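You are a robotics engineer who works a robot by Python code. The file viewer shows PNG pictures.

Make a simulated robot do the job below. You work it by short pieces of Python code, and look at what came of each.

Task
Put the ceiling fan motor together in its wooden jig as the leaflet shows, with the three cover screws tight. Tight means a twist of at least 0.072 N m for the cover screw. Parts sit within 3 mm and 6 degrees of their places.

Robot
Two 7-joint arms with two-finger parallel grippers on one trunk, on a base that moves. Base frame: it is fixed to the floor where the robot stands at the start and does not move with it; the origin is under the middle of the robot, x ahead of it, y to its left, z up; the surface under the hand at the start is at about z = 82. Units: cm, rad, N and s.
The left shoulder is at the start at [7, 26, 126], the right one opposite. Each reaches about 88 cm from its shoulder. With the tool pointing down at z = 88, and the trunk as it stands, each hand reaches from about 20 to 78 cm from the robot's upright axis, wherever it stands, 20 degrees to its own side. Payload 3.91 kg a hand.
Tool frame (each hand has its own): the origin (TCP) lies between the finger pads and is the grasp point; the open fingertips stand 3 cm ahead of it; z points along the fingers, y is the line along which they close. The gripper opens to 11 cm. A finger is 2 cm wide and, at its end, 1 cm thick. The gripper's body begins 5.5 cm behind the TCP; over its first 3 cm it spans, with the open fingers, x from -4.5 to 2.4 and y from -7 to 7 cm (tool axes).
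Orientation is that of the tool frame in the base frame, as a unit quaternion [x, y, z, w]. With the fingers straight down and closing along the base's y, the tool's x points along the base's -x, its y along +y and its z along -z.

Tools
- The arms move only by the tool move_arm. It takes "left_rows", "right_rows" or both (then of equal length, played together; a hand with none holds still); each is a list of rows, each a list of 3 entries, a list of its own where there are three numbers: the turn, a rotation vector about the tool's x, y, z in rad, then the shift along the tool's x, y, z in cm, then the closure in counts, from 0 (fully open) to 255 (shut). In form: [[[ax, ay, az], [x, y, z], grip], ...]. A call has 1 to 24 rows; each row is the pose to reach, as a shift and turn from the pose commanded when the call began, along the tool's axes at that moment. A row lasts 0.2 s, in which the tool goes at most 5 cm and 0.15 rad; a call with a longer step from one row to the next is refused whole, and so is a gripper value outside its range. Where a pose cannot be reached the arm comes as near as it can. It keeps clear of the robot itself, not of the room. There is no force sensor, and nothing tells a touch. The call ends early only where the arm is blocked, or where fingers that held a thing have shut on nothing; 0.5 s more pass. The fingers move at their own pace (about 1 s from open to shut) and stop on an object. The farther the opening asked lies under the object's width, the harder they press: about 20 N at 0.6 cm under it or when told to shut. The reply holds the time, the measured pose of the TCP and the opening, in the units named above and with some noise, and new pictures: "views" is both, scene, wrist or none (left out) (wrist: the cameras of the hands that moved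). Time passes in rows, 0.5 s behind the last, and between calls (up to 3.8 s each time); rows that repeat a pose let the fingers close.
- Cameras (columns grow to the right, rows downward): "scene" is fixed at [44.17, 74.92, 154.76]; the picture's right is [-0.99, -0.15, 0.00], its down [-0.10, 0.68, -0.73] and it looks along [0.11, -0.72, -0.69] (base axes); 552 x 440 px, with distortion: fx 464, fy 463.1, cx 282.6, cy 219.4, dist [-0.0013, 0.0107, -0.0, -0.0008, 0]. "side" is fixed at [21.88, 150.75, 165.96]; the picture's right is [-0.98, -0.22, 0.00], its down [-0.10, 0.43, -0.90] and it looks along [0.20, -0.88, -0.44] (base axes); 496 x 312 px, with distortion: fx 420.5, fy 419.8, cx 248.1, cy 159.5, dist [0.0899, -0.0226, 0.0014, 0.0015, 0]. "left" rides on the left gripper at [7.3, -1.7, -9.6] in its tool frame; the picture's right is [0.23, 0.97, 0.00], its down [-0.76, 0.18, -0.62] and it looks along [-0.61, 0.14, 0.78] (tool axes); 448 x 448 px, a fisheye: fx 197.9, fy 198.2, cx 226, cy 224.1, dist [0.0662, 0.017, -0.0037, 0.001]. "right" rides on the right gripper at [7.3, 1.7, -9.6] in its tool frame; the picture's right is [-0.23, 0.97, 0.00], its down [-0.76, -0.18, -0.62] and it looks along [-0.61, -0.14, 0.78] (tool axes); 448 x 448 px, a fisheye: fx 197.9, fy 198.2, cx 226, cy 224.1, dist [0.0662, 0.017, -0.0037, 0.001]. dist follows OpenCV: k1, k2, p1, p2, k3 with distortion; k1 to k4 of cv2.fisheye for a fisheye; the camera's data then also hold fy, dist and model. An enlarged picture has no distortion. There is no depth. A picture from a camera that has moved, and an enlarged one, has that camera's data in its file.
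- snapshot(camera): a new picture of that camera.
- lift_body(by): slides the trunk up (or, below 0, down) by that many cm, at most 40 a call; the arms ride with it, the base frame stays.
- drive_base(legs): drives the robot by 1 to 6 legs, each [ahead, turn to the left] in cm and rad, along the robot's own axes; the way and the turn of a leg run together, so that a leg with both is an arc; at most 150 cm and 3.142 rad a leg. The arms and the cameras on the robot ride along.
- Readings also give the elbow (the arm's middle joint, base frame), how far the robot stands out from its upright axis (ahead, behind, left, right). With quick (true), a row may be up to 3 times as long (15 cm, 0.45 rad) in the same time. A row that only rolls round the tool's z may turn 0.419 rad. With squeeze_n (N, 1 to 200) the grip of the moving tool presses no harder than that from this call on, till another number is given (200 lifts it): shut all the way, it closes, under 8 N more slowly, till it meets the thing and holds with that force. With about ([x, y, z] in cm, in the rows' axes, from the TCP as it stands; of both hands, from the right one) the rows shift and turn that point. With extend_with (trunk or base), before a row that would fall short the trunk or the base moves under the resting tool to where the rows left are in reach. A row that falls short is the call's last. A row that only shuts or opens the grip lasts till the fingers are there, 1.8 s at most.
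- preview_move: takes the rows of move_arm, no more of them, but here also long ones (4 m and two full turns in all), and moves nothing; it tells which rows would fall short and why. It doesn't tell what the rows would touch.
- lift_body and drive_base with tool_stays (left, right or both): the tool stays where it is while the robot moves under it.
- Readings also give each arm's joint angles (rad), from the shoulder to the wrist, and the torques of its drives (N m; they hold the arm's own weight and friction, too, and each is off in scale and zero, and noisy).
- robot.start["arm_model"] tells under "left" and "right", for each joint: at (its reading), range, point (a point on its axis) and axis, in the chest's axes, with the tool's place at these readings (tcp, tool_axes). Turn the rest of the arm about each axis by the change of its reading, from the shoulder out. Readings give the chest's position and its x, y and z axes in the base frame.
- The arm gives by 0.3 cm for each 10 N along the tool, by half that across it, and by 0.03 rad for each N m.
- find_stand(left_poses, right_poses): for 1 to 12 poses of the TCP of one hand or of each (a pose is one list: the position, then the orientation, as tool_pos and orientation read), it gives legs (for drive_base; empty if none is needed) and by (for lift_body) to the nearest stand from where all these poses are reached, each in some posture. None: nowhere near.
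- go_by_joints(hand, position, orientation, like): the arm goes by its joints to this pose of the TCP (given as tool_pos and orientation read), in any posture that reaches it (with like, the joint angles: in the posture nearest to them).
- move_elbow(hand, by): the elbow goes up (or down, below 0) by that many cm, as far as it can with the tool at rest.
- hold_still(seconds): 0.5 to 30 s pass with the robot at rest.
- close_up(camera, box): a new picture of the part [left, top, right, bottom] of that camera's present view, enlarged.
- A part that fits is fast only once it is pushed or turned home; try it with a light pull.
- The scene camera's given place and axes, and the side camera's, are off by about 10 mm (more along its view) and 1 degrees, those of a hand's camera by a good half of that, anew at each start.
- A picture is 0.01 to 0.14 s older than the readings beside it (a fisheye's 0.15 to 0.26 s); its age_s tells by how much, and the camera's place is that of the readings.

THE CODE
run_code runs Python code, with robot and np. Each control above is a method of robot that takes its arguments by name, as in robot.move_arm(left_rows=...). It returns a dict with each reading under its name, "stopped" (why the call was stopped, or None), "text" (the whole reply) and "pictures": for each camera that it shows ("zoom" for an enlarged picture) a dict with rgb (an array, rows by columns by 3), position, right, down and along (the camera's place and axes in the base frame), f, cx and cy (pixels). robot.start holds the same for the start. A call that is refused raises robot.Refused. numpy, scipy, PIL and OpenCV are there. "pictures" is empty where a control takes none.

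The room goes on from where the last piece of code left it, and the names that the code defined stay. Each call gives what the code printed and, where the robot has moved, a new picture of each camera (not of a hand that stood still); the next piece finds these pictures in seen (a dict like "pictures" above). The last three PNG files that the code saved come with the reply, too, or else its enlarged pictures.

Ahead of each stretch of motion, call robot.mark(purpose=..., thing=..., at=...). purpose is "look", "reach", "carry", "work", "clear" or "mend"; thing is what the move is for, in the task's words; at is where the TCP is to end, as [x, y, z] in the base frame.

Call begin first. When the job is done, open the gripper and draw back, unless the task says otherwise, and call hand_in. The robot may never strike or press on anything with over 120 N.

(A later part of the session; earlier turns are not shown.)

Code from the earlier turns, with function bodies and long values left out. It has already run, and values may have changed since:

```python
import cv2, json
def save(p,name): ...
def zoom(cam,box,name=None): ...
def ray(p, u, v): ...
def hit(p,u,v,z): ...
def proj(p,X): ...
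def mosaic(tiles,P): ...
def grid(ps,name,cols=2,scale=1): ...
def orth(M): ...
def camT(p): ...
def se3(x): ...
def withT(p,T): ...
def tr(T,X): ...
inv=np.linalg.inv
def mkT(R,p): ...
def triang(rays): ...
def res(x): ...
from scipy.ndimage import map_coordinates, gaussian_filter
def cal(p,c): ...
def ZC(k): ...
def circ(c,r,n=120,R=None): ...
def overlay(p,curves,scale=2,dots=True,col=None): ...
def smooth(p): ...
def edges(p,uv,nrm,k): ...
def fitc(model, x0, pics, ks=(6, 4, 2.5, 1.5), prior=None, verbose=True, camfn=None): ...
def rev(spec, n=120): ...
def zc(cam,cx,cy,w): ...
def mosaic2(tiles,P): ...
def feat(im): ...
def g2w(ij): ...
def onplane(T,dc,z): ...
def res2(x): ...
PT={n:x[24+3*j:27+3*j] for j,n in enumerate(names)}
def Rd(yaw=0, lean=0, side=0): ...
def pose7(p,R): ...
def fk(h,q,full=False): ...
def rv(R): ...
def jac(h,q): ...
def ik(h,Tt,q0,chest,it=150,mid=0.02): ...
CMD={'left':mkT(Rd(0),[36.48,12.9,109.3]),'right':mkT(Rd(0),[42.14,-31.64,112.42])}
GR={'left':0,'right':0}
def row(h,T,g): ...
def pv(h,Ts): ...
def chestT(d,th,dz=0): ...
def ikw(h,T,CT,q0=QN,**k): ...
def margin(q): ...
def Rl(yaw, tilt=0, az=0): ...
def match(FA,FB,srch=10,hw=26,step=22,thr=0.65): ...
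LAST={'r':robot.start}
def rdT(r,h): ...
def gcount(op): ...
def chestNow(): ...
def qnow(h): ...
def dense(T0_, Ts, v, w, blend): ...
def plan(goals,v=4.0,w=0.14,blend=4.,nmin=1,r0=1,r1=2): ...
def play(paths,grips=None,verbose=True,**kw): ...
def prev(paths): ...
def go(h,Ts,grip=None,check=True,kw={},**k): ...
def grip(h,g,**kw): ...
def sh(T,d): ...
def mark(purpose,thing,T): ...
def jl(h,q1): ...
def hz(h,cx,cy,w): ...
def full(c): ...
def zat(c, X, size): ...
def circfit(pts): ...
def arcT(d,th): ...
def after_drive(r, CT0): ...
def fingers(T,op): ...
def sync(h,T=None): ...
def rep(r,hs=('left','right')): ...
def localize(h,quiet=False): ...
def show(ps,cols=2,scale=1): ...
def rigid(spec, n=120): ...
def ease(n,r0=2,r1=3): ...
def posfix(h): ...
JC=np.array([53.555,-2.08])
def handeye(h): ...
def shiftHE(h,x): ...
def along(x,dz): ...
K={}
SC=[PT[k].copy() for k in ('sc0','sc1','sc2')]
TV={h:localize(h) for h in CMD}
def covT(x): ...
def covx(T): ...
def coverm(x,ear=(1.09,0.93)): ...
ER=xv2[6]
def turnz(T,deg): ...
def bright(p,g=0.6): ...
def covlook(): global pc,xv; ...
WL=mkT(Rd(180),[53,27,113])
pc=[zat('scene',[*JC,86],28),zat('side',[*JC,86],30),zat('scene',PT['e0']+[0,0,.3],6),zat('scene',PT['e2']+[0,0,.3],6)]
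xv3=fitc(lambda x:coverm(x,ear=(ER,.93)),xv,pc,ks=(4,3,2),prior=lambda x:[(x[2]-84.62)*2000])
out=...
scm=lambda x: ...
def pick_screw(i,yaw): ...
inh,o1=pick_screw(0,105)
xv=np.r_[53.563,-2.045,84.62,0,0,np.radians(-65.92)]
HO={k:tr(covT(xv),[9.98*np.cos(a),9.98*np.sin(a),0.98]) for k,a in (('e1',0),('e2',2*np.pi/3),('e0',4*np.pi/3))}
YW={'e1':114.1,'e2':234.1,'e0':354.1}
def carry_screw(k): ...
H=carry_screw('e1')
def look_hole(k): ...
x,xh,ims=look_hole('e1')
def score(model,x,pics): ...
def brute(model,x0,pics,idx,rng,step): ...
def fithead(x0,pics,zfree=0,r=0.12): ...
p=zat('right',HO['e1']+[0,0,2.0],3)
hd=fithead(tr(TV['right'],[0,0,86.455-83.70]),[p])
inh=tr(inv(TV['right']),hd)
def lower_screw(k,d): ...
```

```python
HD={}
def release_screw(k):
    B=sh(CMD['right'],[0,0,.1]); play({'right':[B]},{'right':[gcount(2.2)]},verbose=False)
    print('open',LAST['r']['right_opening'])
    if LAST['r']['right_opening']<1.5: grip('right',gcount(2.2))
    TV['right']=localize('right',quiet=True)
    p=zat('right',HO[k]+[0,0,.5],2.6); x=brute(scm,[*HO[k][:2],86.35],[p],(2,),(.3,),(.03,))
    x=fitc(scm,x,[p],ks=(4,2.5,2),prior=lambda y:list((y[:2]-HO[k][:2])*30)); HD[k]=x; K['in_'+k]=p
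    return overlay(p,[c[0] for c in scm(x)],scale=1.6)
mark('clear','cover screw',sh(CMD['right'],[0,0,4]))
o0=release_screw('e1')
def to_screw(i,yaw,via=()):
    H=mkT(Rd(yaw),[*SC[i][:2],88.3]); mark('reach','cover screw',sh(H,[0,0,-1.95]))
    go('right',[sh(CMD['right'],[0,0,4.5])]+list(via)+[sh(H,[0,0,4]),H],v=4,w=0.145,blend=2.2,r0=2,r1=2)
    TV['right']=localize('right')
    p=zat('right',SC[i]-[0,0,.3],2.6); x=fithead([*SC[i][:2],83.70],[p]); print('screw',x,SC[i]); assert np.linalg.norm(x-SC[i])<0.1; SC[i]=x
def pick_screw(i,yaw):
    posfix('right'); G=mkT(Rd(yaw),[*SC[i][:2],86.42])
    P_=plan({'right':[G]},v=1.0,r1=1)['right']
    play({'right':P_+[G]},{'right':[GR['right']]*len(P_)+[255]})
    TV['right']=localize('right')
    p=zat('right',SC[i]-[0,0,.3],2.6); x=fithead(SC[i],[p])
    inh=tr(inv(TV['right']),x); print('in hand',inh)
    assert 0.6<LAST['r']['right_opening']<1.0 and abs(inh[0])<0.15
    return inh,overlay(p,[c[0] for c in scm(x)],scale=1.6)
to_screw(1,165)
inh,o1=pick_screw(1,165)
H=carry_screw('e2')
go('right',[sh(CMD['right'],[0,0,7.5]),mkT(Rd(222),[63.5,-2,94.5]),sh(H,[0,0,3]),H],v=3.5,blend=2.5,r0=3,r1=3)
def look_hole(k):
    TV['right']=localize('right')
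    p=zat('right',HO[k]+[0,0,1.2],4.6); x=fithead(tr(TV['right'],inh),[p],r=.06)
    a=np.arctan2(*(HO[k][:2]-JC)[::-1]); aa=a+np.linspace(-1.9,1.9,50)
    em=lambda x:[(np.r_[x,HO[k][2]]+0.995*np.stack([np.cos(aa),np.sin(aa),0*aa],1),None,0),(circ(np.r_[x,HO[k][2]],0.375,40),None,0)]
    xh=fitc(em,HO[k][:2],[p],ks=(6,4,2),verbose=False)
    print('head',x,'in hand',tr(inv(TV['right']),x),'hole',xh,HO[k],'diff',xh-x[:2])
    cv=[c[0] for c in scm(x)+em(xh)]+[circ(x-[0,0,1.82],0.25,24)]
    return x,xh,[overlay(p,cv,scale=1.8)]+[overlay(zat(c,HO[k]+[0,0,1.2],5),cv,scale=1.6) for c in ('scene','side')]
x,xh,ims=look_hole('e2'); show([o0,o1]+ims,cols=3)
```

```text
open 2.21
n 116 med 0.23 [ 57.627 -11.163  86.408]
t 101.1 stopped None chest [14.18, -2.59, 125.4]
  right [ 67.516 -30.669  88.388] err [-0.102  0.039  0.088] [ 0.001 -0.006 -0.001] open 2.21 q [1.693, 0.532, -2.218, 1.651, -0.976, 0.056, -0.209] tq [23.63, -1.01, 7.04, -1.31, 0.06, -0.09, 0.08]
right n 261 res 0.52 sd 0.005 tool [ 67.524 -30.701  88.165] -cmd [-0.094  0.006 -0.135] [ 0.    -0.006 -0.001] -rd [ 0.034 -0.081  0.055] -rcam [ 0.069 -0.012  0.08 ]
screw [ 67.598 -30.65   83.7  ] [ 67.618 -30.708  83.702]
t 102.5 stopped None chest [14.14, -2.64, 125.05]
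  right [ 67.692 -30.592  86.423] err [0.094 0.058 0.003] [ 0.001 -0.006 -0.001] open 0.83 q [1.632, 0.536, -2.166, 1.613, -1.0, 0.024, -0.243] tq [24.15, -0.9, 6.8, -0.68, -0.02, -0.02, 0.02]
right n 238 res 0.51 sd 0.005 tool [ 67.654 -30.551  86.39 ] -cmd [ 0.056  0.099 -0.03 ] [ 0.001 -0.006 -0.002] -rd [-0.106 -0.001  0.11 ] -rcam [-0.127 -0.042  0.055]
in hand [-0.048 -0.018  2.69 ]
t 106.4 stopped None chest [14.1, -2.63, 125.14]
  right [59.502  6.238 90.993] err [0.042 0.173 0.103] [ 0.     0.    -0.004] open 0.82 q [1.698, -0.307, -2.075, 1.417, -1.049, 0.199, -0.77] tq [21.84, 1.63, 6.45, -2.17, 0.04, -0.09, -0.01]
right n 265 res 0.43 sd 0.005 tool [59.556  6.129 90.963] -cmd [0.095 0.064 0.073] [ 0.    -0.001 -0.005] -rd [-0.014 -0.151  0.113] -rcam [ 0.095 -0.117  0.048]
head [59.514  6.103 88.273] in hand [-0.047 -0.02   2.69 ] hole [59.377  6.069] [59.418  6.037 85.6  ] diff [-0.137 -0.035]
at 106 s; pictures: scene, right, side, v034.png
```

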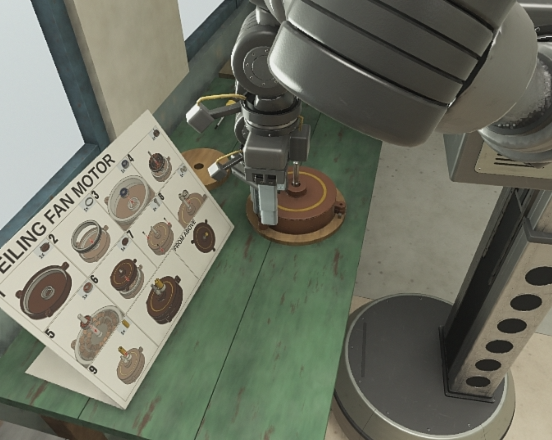

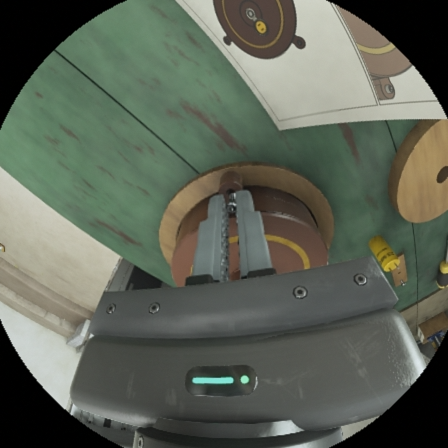

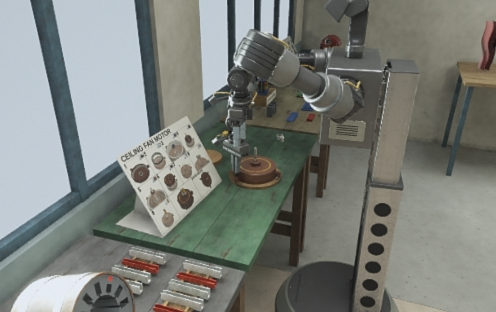

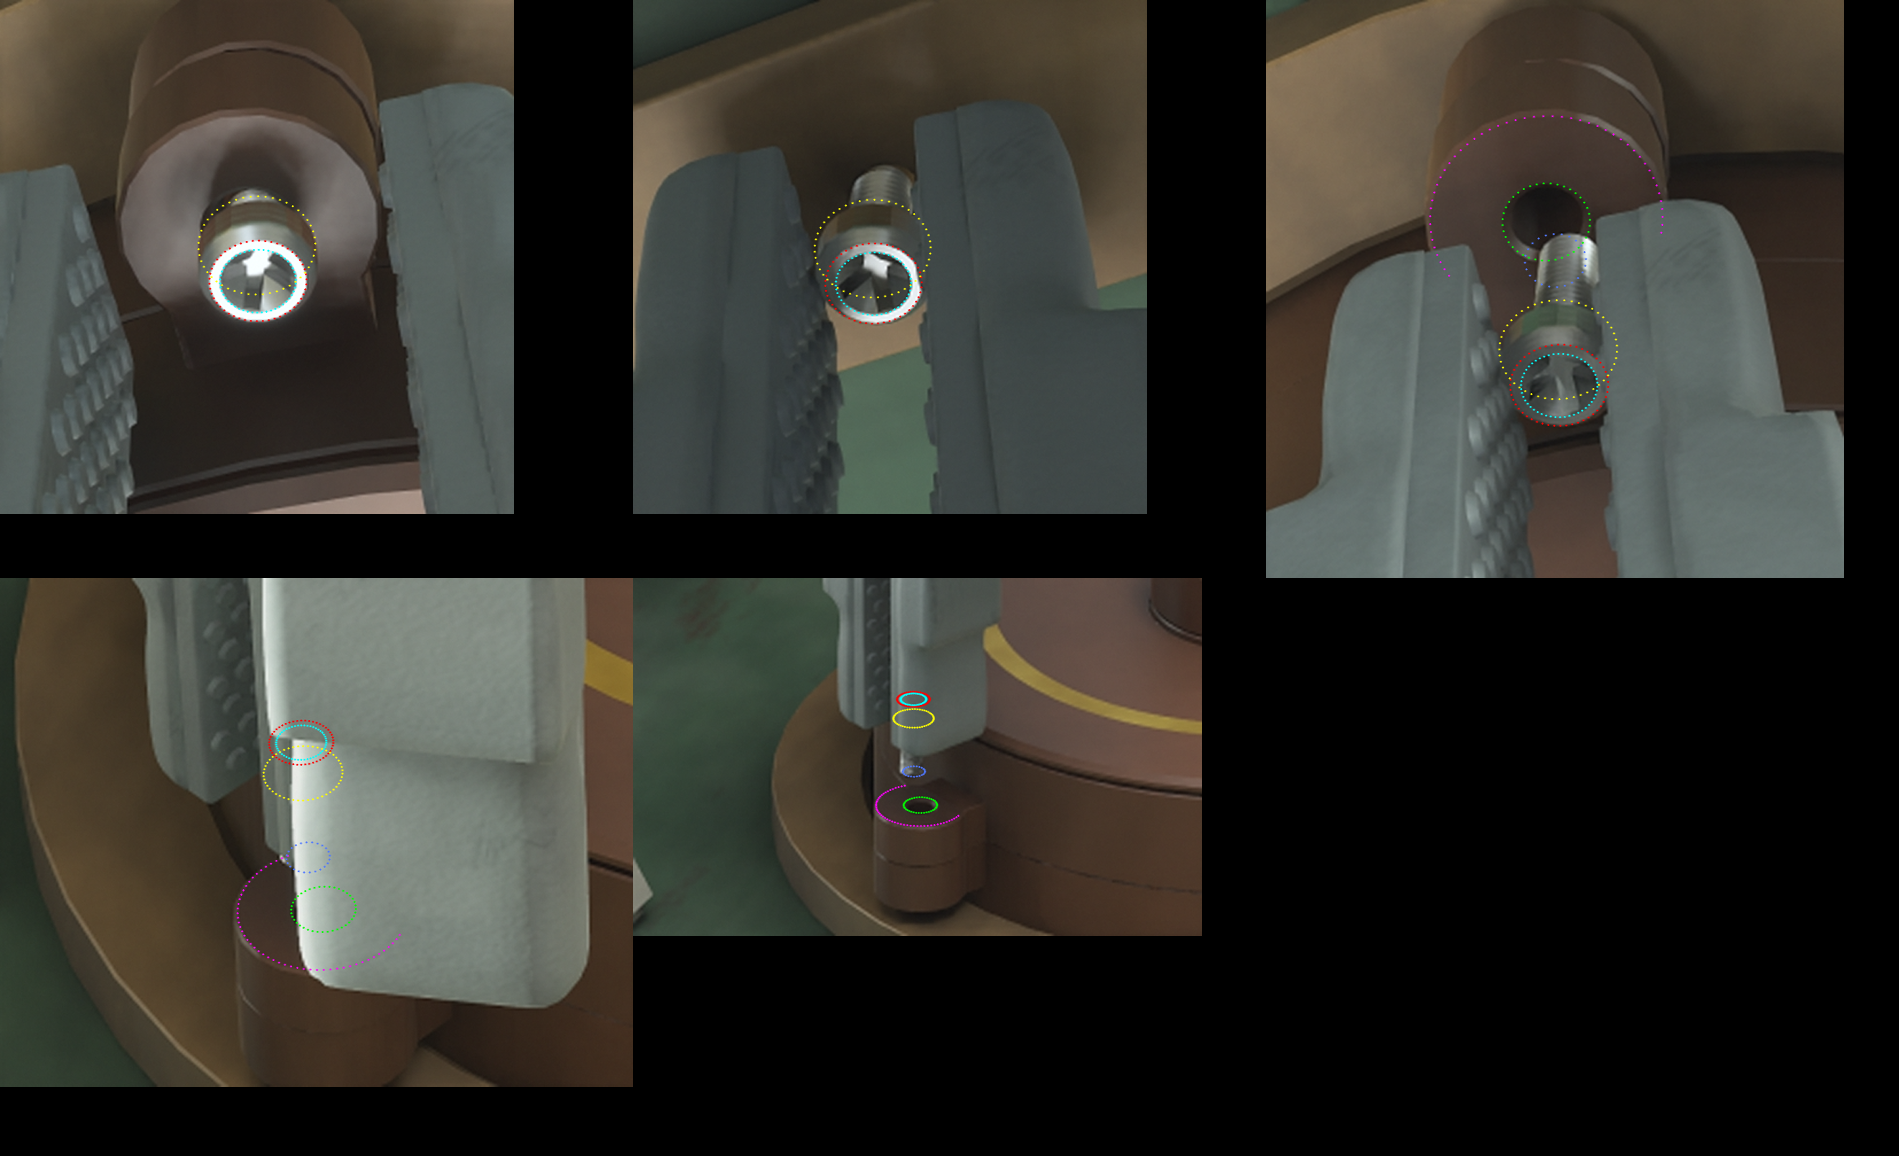

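```python
def fittip(x):
    p=zat('right',x-[0,0,1.2],2.6); tm=lambda y:[(circ([y[0],y[1],x[2]-1.80],0.245,40),np.r_[y,x[2]-1.8],1)]
    y=brute(tm,x[:2],[p],(0,1),(.18,.18),(.02,.02)); y=fitc(tm,y,[p],ks=(2.5,),verbose=False); print('tip',y,y-x[:2])
    return y,overlay(p,[tm(y)[0][0]],scale=1.5)
tp,o=fittip(x); show([o]); assert np.linalg.norm(tp-x[:2])<0.15
def lower_screw(k,d,d2):
    posfix('right'); B=sh(CMD['right'],[d[0],d[1],0]); dz=(86.41+inh[2]-0.15)-B[2,3]
    go('right',[sh(B,[0,0,-.35]),sh(B,[0,0,dz+1.0]),sh(B,[*(d2-d),dz])],v=0.45,blend=.15,r0=1,r1=1)
    TV['right']=localize('right')
    p=zat('right',HO[k]+[0,0,.5],3); hd=fithead(tr(TV['right'],inh),[p]); print('head',hd,'in hand',tr(inv(TV['right']),hd))
    show([overlay(p,[c[0] for c in scm(hd)],scale=1.6)]+[overlay(zat(c,HO[k]+[0,0,.5],5),[],scale=1.4) for c in ('scene','side')],cols=3)
lower_screw('e2',xh-tp,xh-(0.7*tp+0.3*x[:2]))
```

```text
tip [59.607  6.029] [ 0.093 -0.075]
t 108.0 stopped None chest [14.13, -2.61, 125.2]
  right [59.447  6.142 89.097] err [ 0.094 -0.005  0.147] [ 0.003 -0.001 -0.004] open 0.83 q [1.639, -0.305, -2.066, 1.386, -1.072, 0.155, -0.801] tq [21.25, 0.23, 6.13, -1.65, 0.24, -0.04, 0.08]
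right n 253 res 0.36 sd 0.005 tool [59.418  6.072 89.087] -cmd [ 0.065 -0.075  0.137] [-0.001 -0.001 -0.005] -rd [-0.002 -0.048  0.207] -rcam [ 0.08  -0.092 -0.021]
head [59.382  6.016 86.397] in hand [-0.067  0.     2.69 ]
at 108 s; pictures: scene, right, side, v035.png, v036.png
```

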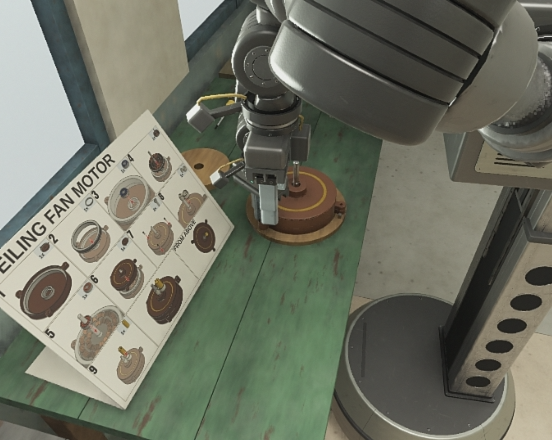

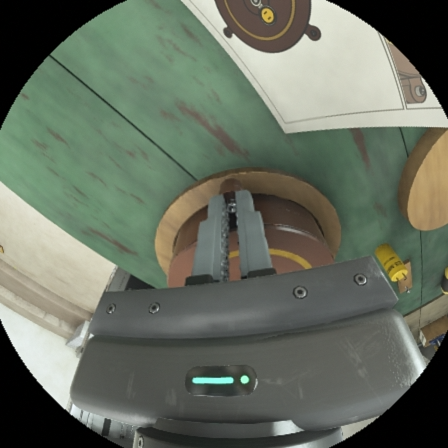

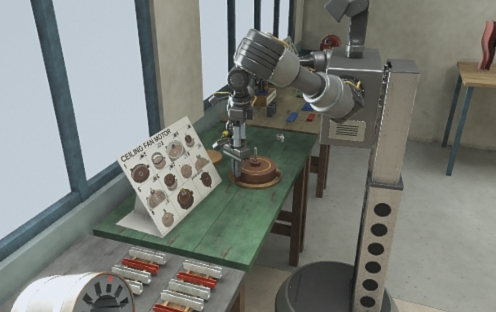

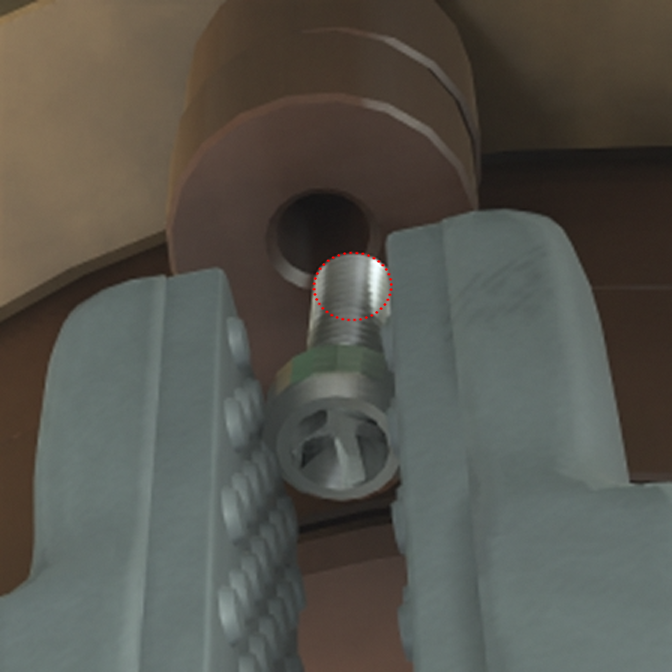

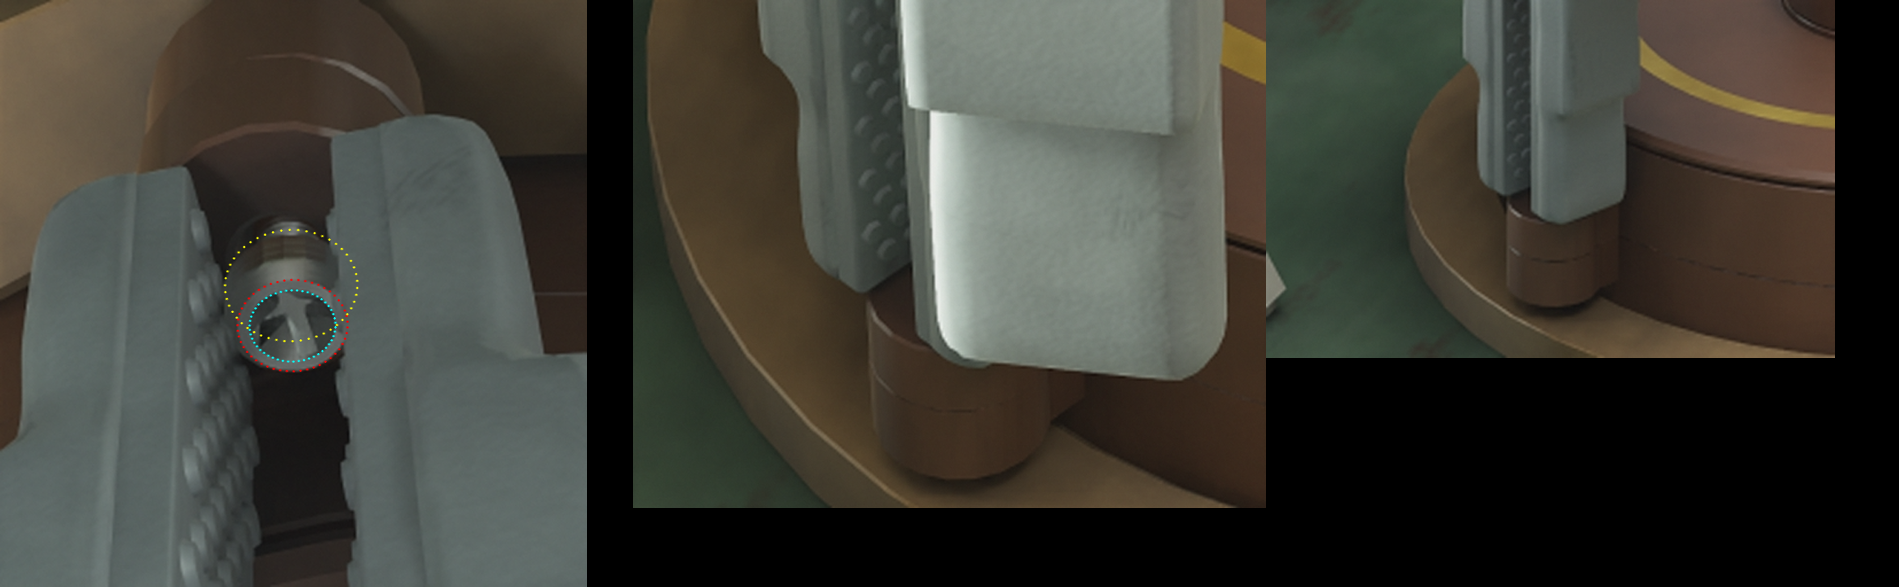

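```python
mark('clear','cover screw',sh(CMD['right'],[0,0,4]))
o0=release_screw('e2')
to_screw(2,282,via=[mkT(Rd(245),[63,-3,94.5]),mkT(Rd(270),[65,-20,94.5])])
inh,o1=pick_screw(2,282)
H=carry_screw('e0')
go('right',[sh(CMD['right'],[0,0,7.5]),mkT(Rd(340),[46,-8,94.5]),sh(H,[0,0,3]),H],v=3.5,blend=2.5,r0=3,r1=3)
x,xh,ims=look_hole('e0'); tp,o=fittip(x); show([o0,o1,o]+ims,cols=3)
```

```text
open 2.22
n 112 med 0.29 [59.39   6.024 86.419]
t 112.4 stopped None chest [14.26, -2.55, 125.18]
  right [ 67.267 -34.708  88.267] err [ 0.062 -0.034 -0.033] [ 0.006 -0.002 -0.002] open 2.22 q [1.695, 0.621, -2.218, 1.644, -0.986, 0.061, -2.344] tq [23.7, -1.03, 7.39, -1.17, -0.02, -0.06, 0.07]
right n 326 res 0.57 sd 0.004 tool [ 67.208 -34.796  88.218] -cmd [ 0.003 -0.122 -0.082] [ 0.004 -0.004 -0.005] -rd [-0.032 -0.066  0.168] -rcam [-0.106 -0.063  0.01 ]
screw [ 67.217 -34.644  83.7  ] [ 67.205 -34.674  83.709]
t 114.1 stopped None chest [14.26, -2.55, 125.18]
  right [ 67.401 -34.71   86.375] err [ 0.184 -0.067 -0.045] [ 0.004 -0.001 -0.002] open 0.8 q [1.655, 0.609, -2.222, 1.616, -0.962, 0.045, -2.354] tq [23.53, -1.17, 6.74, -1.38, 0.03, 0.01, 0.02]
right n 251 res 0.55 sd 0.005 tool [ 67.229 -34.562  86.387] -cmd [ 0.012  0.082 -0.033] [ 0.005 -0.003 -0.004] -rd [-0.141  0.048  0.147] -rcam [ 0.103 -0.042 -0.008]
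in hand [-0.1    0.006  2.688]
t 118.3 stopped None chest [14.06, -2.55, 125.08]
  right [43.631 -0.88  90.885] err [ 0.094  0.131 -0.003] [ 0.006 -0.     0.001] open 0.79 q [1.693, -0.248, -2.007, 2.121, -1.107, -0.14, -2.302] tq [18.45, 0.49, 7.11, 0.34, -0.02, 0.06, 0.07]
right n 311 res 0.43 sd 0.004 tool [43.572 -0.959 90.897] -cmd [0.035 0.053 0.009] [ 0.006 -0.002 -0.002] -rd [-0.028 -0.179  0.147] -rcam [-0.005 -0.117 -0.056]
head [43.683 -0.946 88.21 ] in hand [-0.104  0.006  2.688] hole [43.576 -1.023] [43.636 -1.016 85.6  ] diff [-0.106 -0.077]
tip [43.673 -0.981] [-0.01  -0.035]
at 118 s; pictures: scene, right, side, v037.png
```

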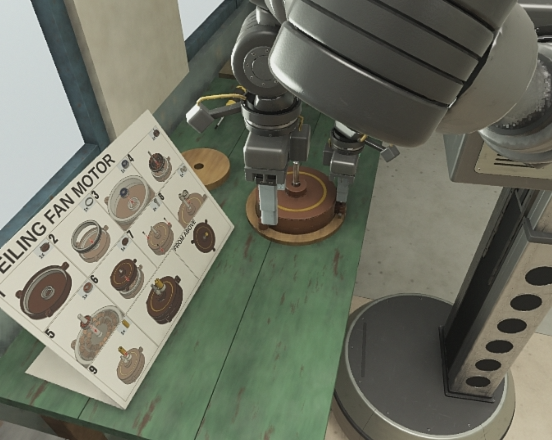

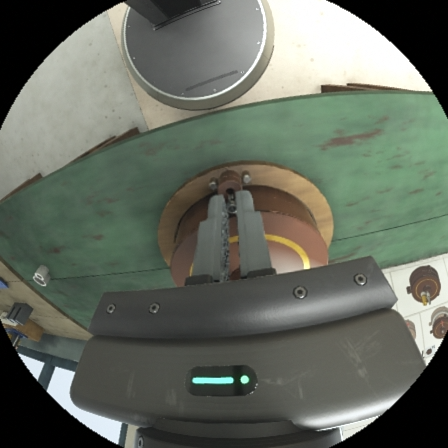

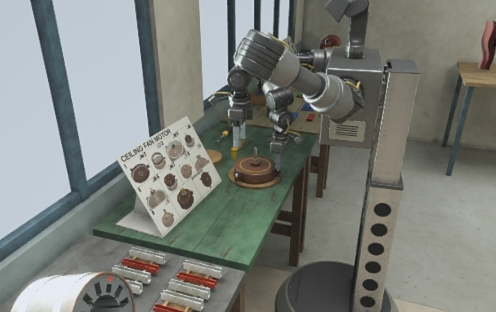

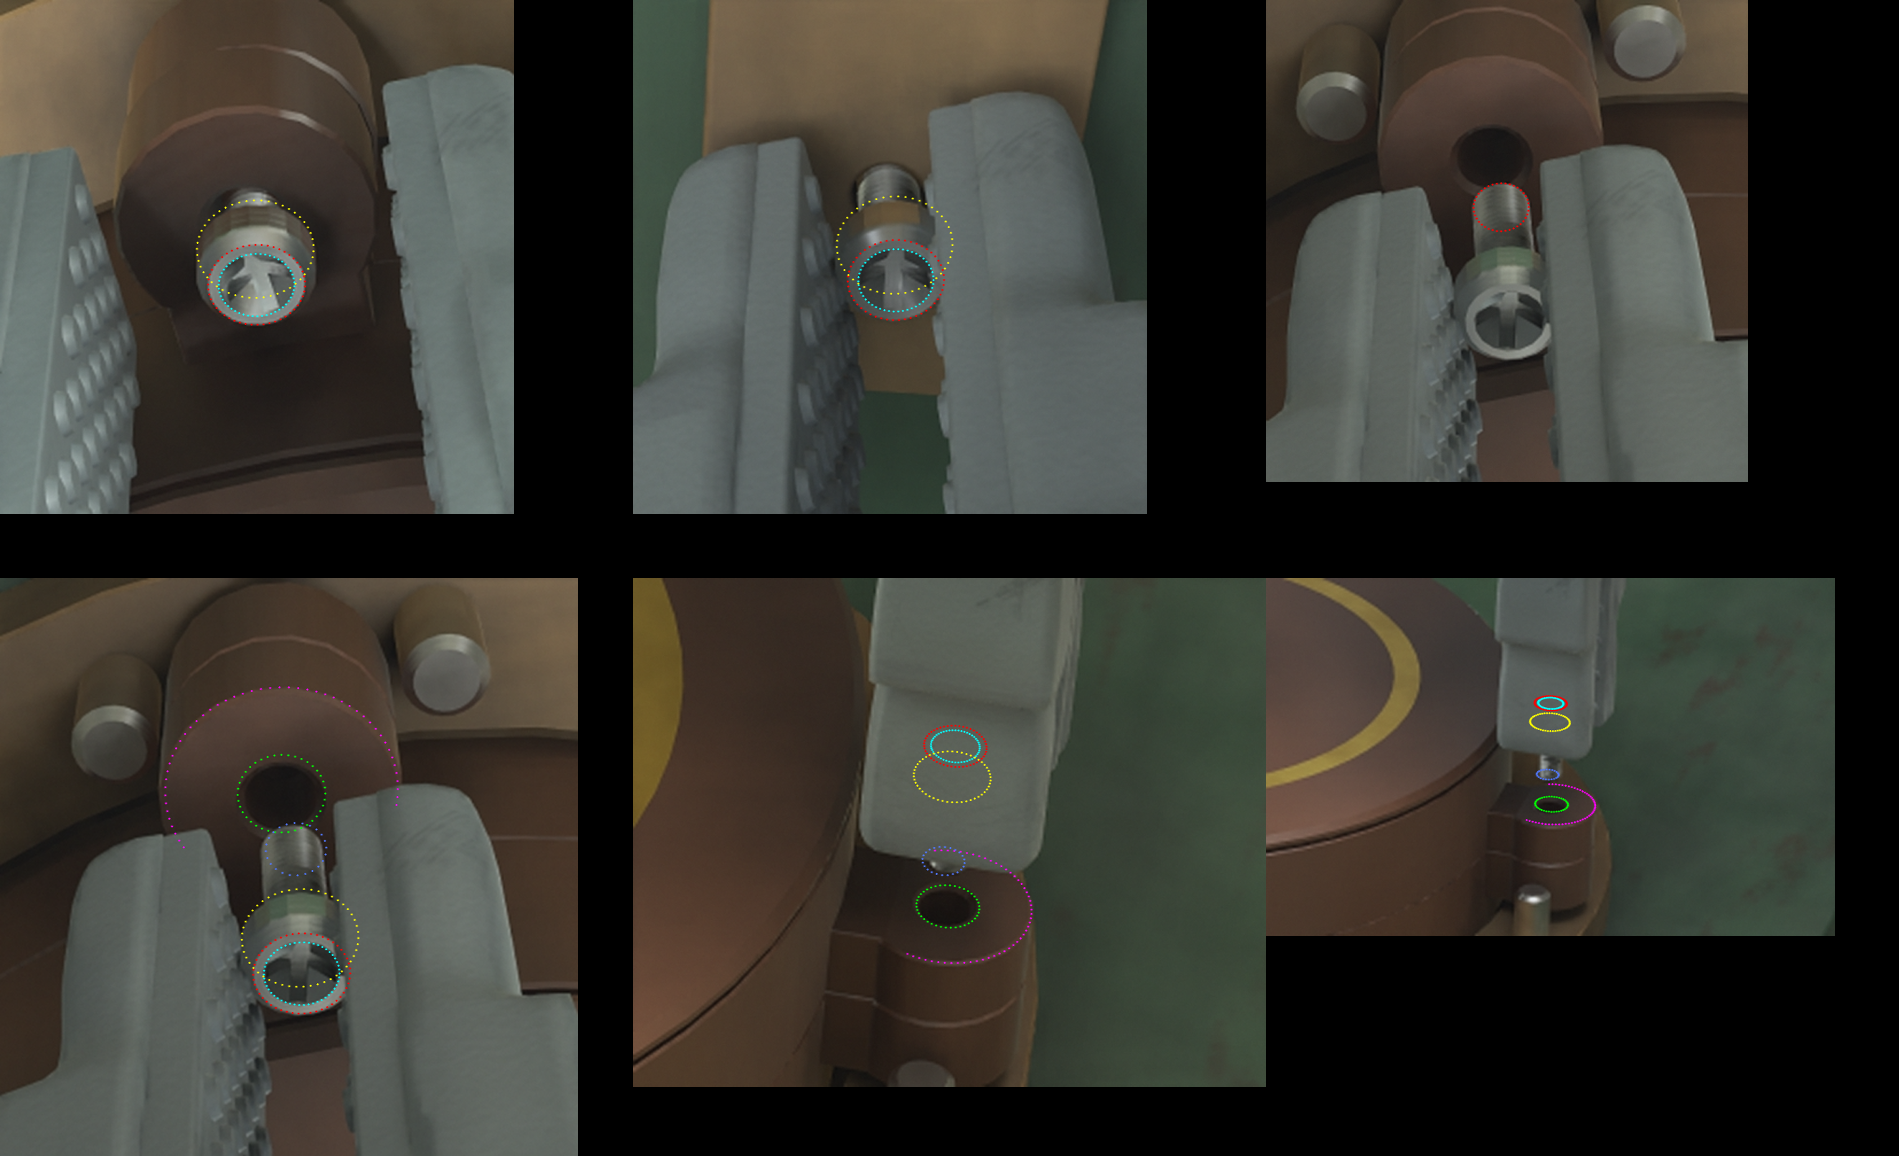

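```python
lower_screw('e0',np.array([-0.08,-0.045]),np.array([-0.08,-0.055]))
assert TV['right'][2,3]<89.3
mark('clear','cover screw',sh(CMD['right'],[0,0,4]))
o0=release_screw('e0')
tip=triang([ray(ZC('s_driver'),61,375),ray(ZC('r_driver'),419,231),ray(K['drv3'],501/1.7,(1392-762)/1.7),ray(ZC('d_stator'),206,149)]); print('tip',tip)
blk=triang([ray(ZC('s_driver'),76,347),ray(ZC('r_driver'),392,233.5),ray(K['drv3'],436/1.7,(1183-762)/1.7)]); print('black',blk)
hole=triang([ray(ZC('s_driver'),218,113),ray(ZC('r_driver'),71,281),ray(K['drv1'],435/1.7,333/1.7)]); print('hole',hole)
o,d=ray(ZC('s_driver'),145,242); print([o+d*(z-o[2])/d[2] for z in (82.9,83.1,83.3)])
def ortho(p,c,size,z,res=40):
    a,b=np.meshgrid(c[0]+(np.arange(int(size[0]*res))/res-size[0]/2),c[1]+(np.arange(int(size[1]*res))/res-size[1]/2),indexing='ij')
    im=mosaic2(p if isinstance(p,list) else [p],np.stack([a,b,0*a+z],-1)); return (255*(im/255.)**.7).astype(np.uint8)
show([ortho(q,(78,-41),(8,24),83.15,res=50) for q in (ZC('r_driver'),K['drv1'],ZC('s_driver'),K['drv3'])]+[o0],cols=1)
```

```text
t 119.7 stopped None chest [14.08, -2.63, 125.12]
  right [43.566 -0.958 89.124] err [0.074 0.056 0.177] [ 0.006 -0.     0.001] open 0.79 q [1.649, -0.253, -2.044, 2.091, -1.098, -0.175, -2.328] tq [16.48, 0.11, 5.89, 0.02, 0.29, -0.13, -0.02]
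right n 268 res 0.37 sd 0.004 tool [43.529 -0.988 89.085] -cmd [0.038 0.026 0.138] [ 0.006 -0.002 -0.002] -rd [ 0.029 -0.078  0.105] -rcam [ 0.08  -0.133 -0.033]
head [43.646 -0.984 86.398] in hand [-0.112 -0.001  2.688]
open 2.2
n 74 med 0.66 [43.642 -1.008 86.519]
tip (array([ 79.677, -29.893,  82.148]), [np.float64(0.08020729975444), np.float64(0.10683073805221045), np.float64(0.006644768070433509), np.float64(0.06099303889556952)])
black (array([ 79.257, -31.462,  82.566]), [np.float64(0.03648218409774096), np.float64(0.08416458791428932), np.float64(0.07086837434573828)])
hole (array([ 76.427, -48.672,  85.009]), [np.float64(0.018311042178813776), np.float64(0.022889141787664814), np.float64(0.006695246084831503)])
[array([ 78.157, -40.071,  82.9  ]), array([ 78.059, -39.749,  83.1  ]), array([ 77.962, -39.427,  83.3  ])]
at 120 s; pictures: scene, right, side, v038.png, v039.png
```

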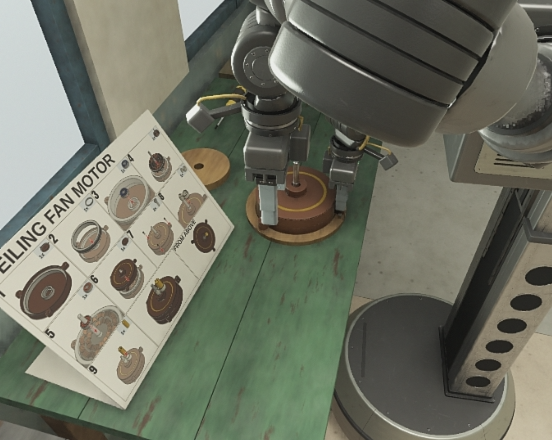

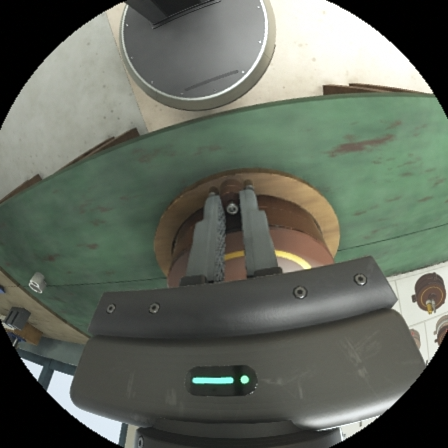

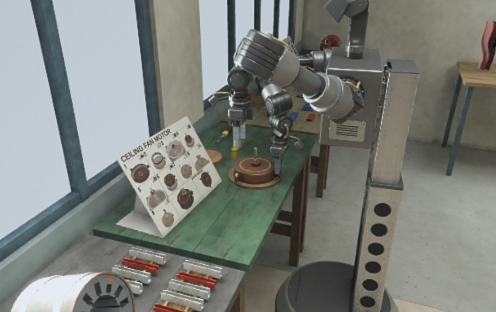

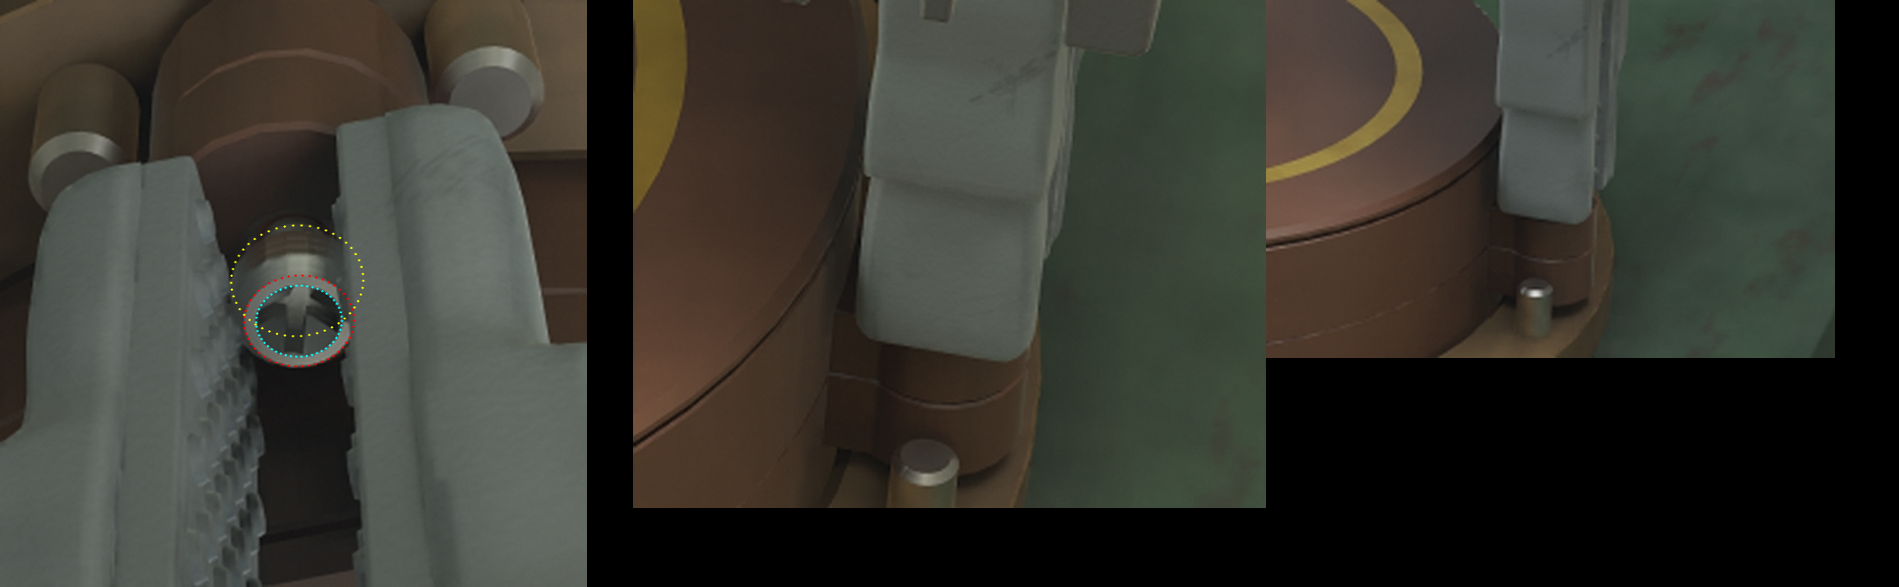

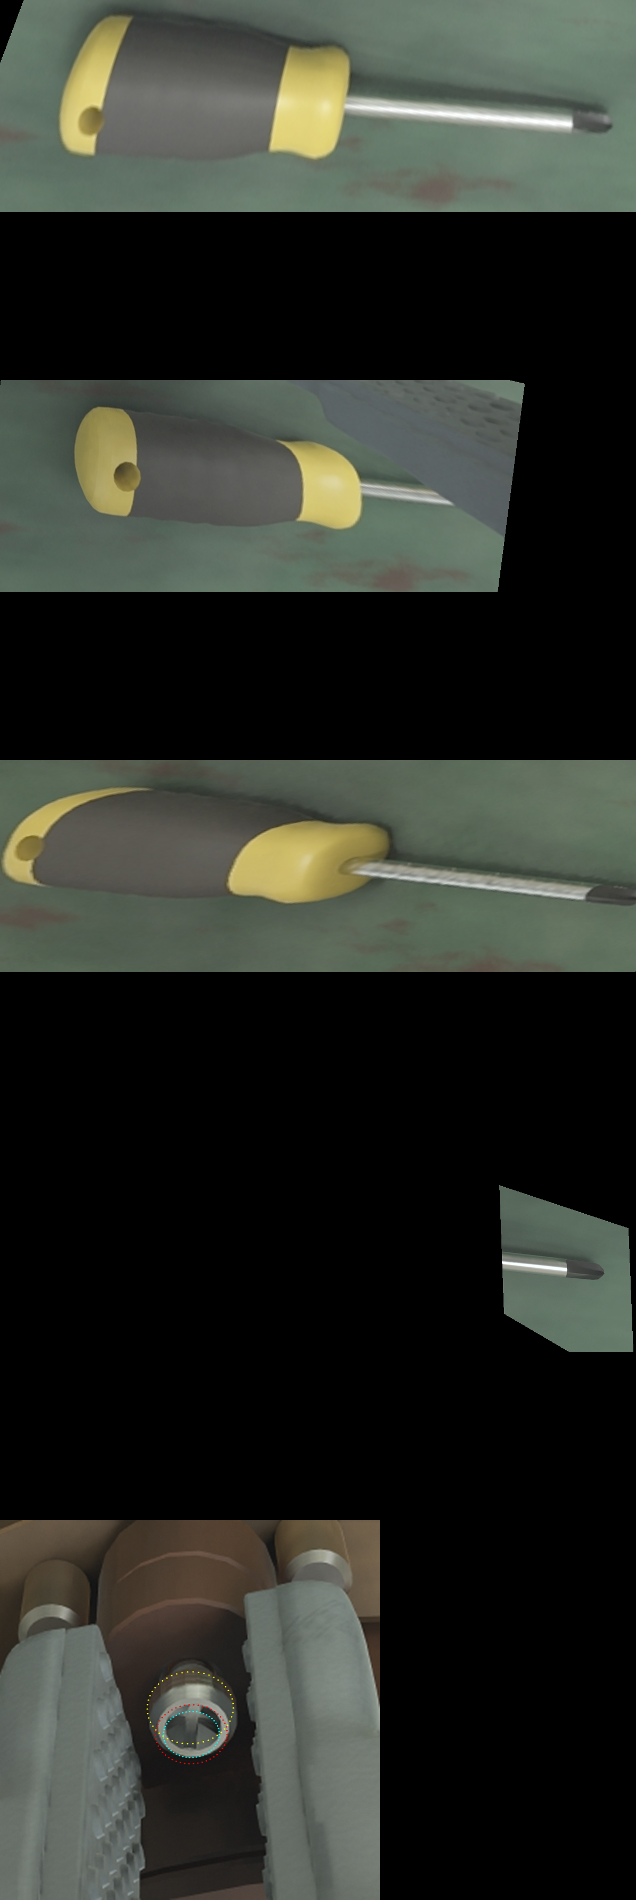

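```python
def sil(A,B,r,p,n=40):
    # the two outline lines of a cylinder from A to B, as the picture p sees them
    a=(B-A)/np.linalg.norm(B-A); w=p['position']-A; w=w-a*(w@a); dd=np.linalg.norm(w); w/=dd; s=np.cross(a,w); c=r/dd
    return [np.linspace(A,B,n)+r*(w*c+sg*s*np.sqrt(1-c*c)) for sg in (1,-1)]
def only(p): return lambda Pc,q:np.full(len(Pc),q['rgb'] is p['rgb'])
def fitshank(tip,dirn,pics,s0=1.7,s1=9.3,r=0.3,ks=(6,4,2.5)):
    # dirn points from the handle to the tip
    dirn=np.array(dirn,float)/np.linalg.norm(dirn); u=np.cross(dirn,[.3,.5,.8]); u/=np.linalg.norm(u); v=np.cross(dirn,u)
    def td(x):
        t=tip+u*x[0]+v*x[1]; b=tip-10*dirn+u*x[2]+v*x[3]; return t,(t-b)/np.linalg.norm(t-b)
    def m(x):
        t,d=td(x); return [(c,None,only(p)) for p in pics for c in sil(t-d*s0,t-d*s1,x[4],p)]
    x=fitc(m,[0,0,0,0,r],pics,ks=ks,prior=lambda x:[(x[4]-r)*100]+list(x[:4]*2)); return (*td(x),[c[0] for c in m(x)])
DT,DD,_=fitshank(tip[0],[3.25,18.8,-1.3],[ZC('s_driver'),ZC('r_driver'),K['drv3'],K['drv2']]); print(DT,DD,np.degrees(np.arctan2(DD[1],DD[0])))
DYAW=180+np.degrees(np.arctan2(DD[1],DD[0])); GP=DT-12.2*DD; print(GP)
H=mkT(Rd(DYAW),[*GP[:2],89.6]); mark('reach','screwdriver',[*GP[:2],85.35])
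P_=plan({'right':[sh(CMD['right'],[0,0,5]),mkT(Rd(335),[47,-12,95]),sh(H,[0,0,5]),H]},v=4.2,w=.145,blend=2.5,r0=2); t=prev(P_); print(t); assert t.startswith('every'); n=len(P_['right'])
play(P_,{'right':[GR['right']]*5+[gcount(5.2)]*(n-5)})
TV['right']=localize('right')
K['drv5']=zat('right',DT-5*DD,11); K['drv6']=zat('right',DT-14.5*DD,11); K['drv7']=zat('right',DT-1*DD,3)
DT,DD,cv=fitshank(DT,DD,[K['drv5'],ZC('s_driver'),ZC('r_driver'),K['drv3'],K['drv2']]); print(DT,DD)
show([overlay(K['drv5'],cv[:2],scale=1.5),overlay(K['drv6'],[np.array([DT-s*DD for s in range(9,22)])],scale=1.5),cv2.resize(bright(K['drv7']),None,fx=1.5,fy=1.5),ortho(K['drv6'],(77.3,-44),(8,14),83.15,res=48)])
CT=chestNow()
def Rho(al): 
    a=np.radians(al); z=np.array([np.cos(a),np.sin(a),0]); x=np.array([0,0,-1.]); return np.stack([x,np.cross(z,x),z],1)
for pos in ([58,-8,104],[55,-12,104],[60,0,106],[62,-8,102],[50,-8,104]):
    ql,el=ikw('left',mkT(Rd(180),np.array(pos)+[0,0,5]),CT,it=80)
    for al in (45,65,90):
        q,e=ikw('right',mkT(Rho(al),np.array(pos)-2.3*Rho(al)[:,2]),CT,q0=np.array([1.3,.7,-1.9,1.8,0,0,1.0]),it=120); print(pos,al,q,round(e,3),np.round(margin(q),2),'left',np.round(margin(ql),2))
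```

```text
n 227 med 0.9 [-0.36  -0.333  0.282 -0.055  0.205]
[ 79.418 -29.82   82.558] [ 0.115  0.993 -0.025] 83.36744372687888
[ 78.009 -41.935  82.867]
every row is in reach
t 124.3 stopped None chest [14.12, -2.64, 125.26]
  right [ 78.106 -41.918  89.494] err [ 0.097  0.017 -0.106] [-0.001 -0.001 -0.   ] open 5.2 q [1.632, 0.48, -2.251, 0.979, -1.033, 0.393, -2.442] tq [27.51, -0.24, 5.14, -3.69, 0.09, -0.04, 0.09]
right n 275 res 0.50 sd 0.005 tool [ 78.023 -41.889  89.774] -cmd [0.014 0.045 0.174] [-0.    -0.    -0.002] -rd [-0.017 -0.019  0.424] -rcam [ 0.165 -0.079  0.195]
n 314 med 0.54 [ 0.21   0.084 -0.262 -0.193  0.222]
[ 79.594 -29.844  82.418] [ 0.152  0.986 -0.065]
[58, -8, 104] 45 [ 0.467  0.737 -1.315  2.413  0.505 -0.512  0.439] 0.0 [0.1 4. ] left [0.26 2.  ]
[58, -8, 104] 65 [ 0.725  0.898 -1.37   2.271  0.153 -0.124  0.868] 0.0 [0.24 4.  ] left [0.26 2.  ]
[58, -8, 104] 90 [ 0.929  0.868 -1.378  2.003 -0.14   0.446  1.016] 0.0 [0.51 4.  ] left [0.26 2.  ]
[55, -12, 104] 45 [ 0.356  0.875 -1.281  2.5    0.515 -0.425  0.418] 0.0 [0.01 4.  ] left [0.16 2.  ]
[55, -12, 104] 65 [ 0.655  1.039 -1.369  2.348  0.19  -0.048  0.835] 0.0 [0.17 4.  ] left [0.16 2.  ]
[55, -12, 104] 90 [ 0.883  1.    -1.376  2.088 -0.121  0.493  0.991] 0.0 [0.43 4.  ] left [0.16 2.  ]
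[60, 0, 106] 45 [ 0.55   0.467 -1.326  2.325  0.529 -0.69   0.353] 0.0 [0.19 4.  ] left [0.35 5.  ]
[60, 0, 106] 65 [ 0.813  0.66  -1.375  2.213  0.112 -0.315  0.89 ] 0.0 [0.3 4. ] left [0.35 5.  ]
[60, 0, 106] 90 [ 0.995  0.664 -1.378  1.948 -0.16   0.296  1.068] 0.0 [0.57 4.  ] left [0.35 5.  ]
[62, -8, 102] 45 [ 0.561  0.738 -1.35   2.266  0.469 -0.428  0.577] 0.0 [0.25 4.  ] left [0.24 2.  ]
[62, -8, 102] 65 [ 0.757  0.852 -1.368  2.116  0.134 -0.023  0.908] 0.0 [0.4 4. ] left [0.24 2.  ]
[62, -8, 102] 90 [ 0.95   0.802 -1.389  1.83  -0.15   0.55   1.003] 0.0 [0.68 4.  ] left [0.24 2.  ]
[50, -8, 104] 45 [ 0.102  0.682 -1.18   2.513  0.502 -0.509  0.114] 0.131 [0. 4.] left [0.25 2.  ]
[50, -8, 104] 65 [ 0.526  0.938 -1.366  2.472  0.218 -0.224  0.655] 0.0 [0.04 4.  ] left [0.25 2.  ]
[50, -8, 104] 90 [ 0.811  0.956 -1.383  2.244 -0.115  0.293  0.932] 0.0 [0.27 4.  ] left [0.25 2.  ]
at 124 s; pictures: scene, right, side, v040.png
```

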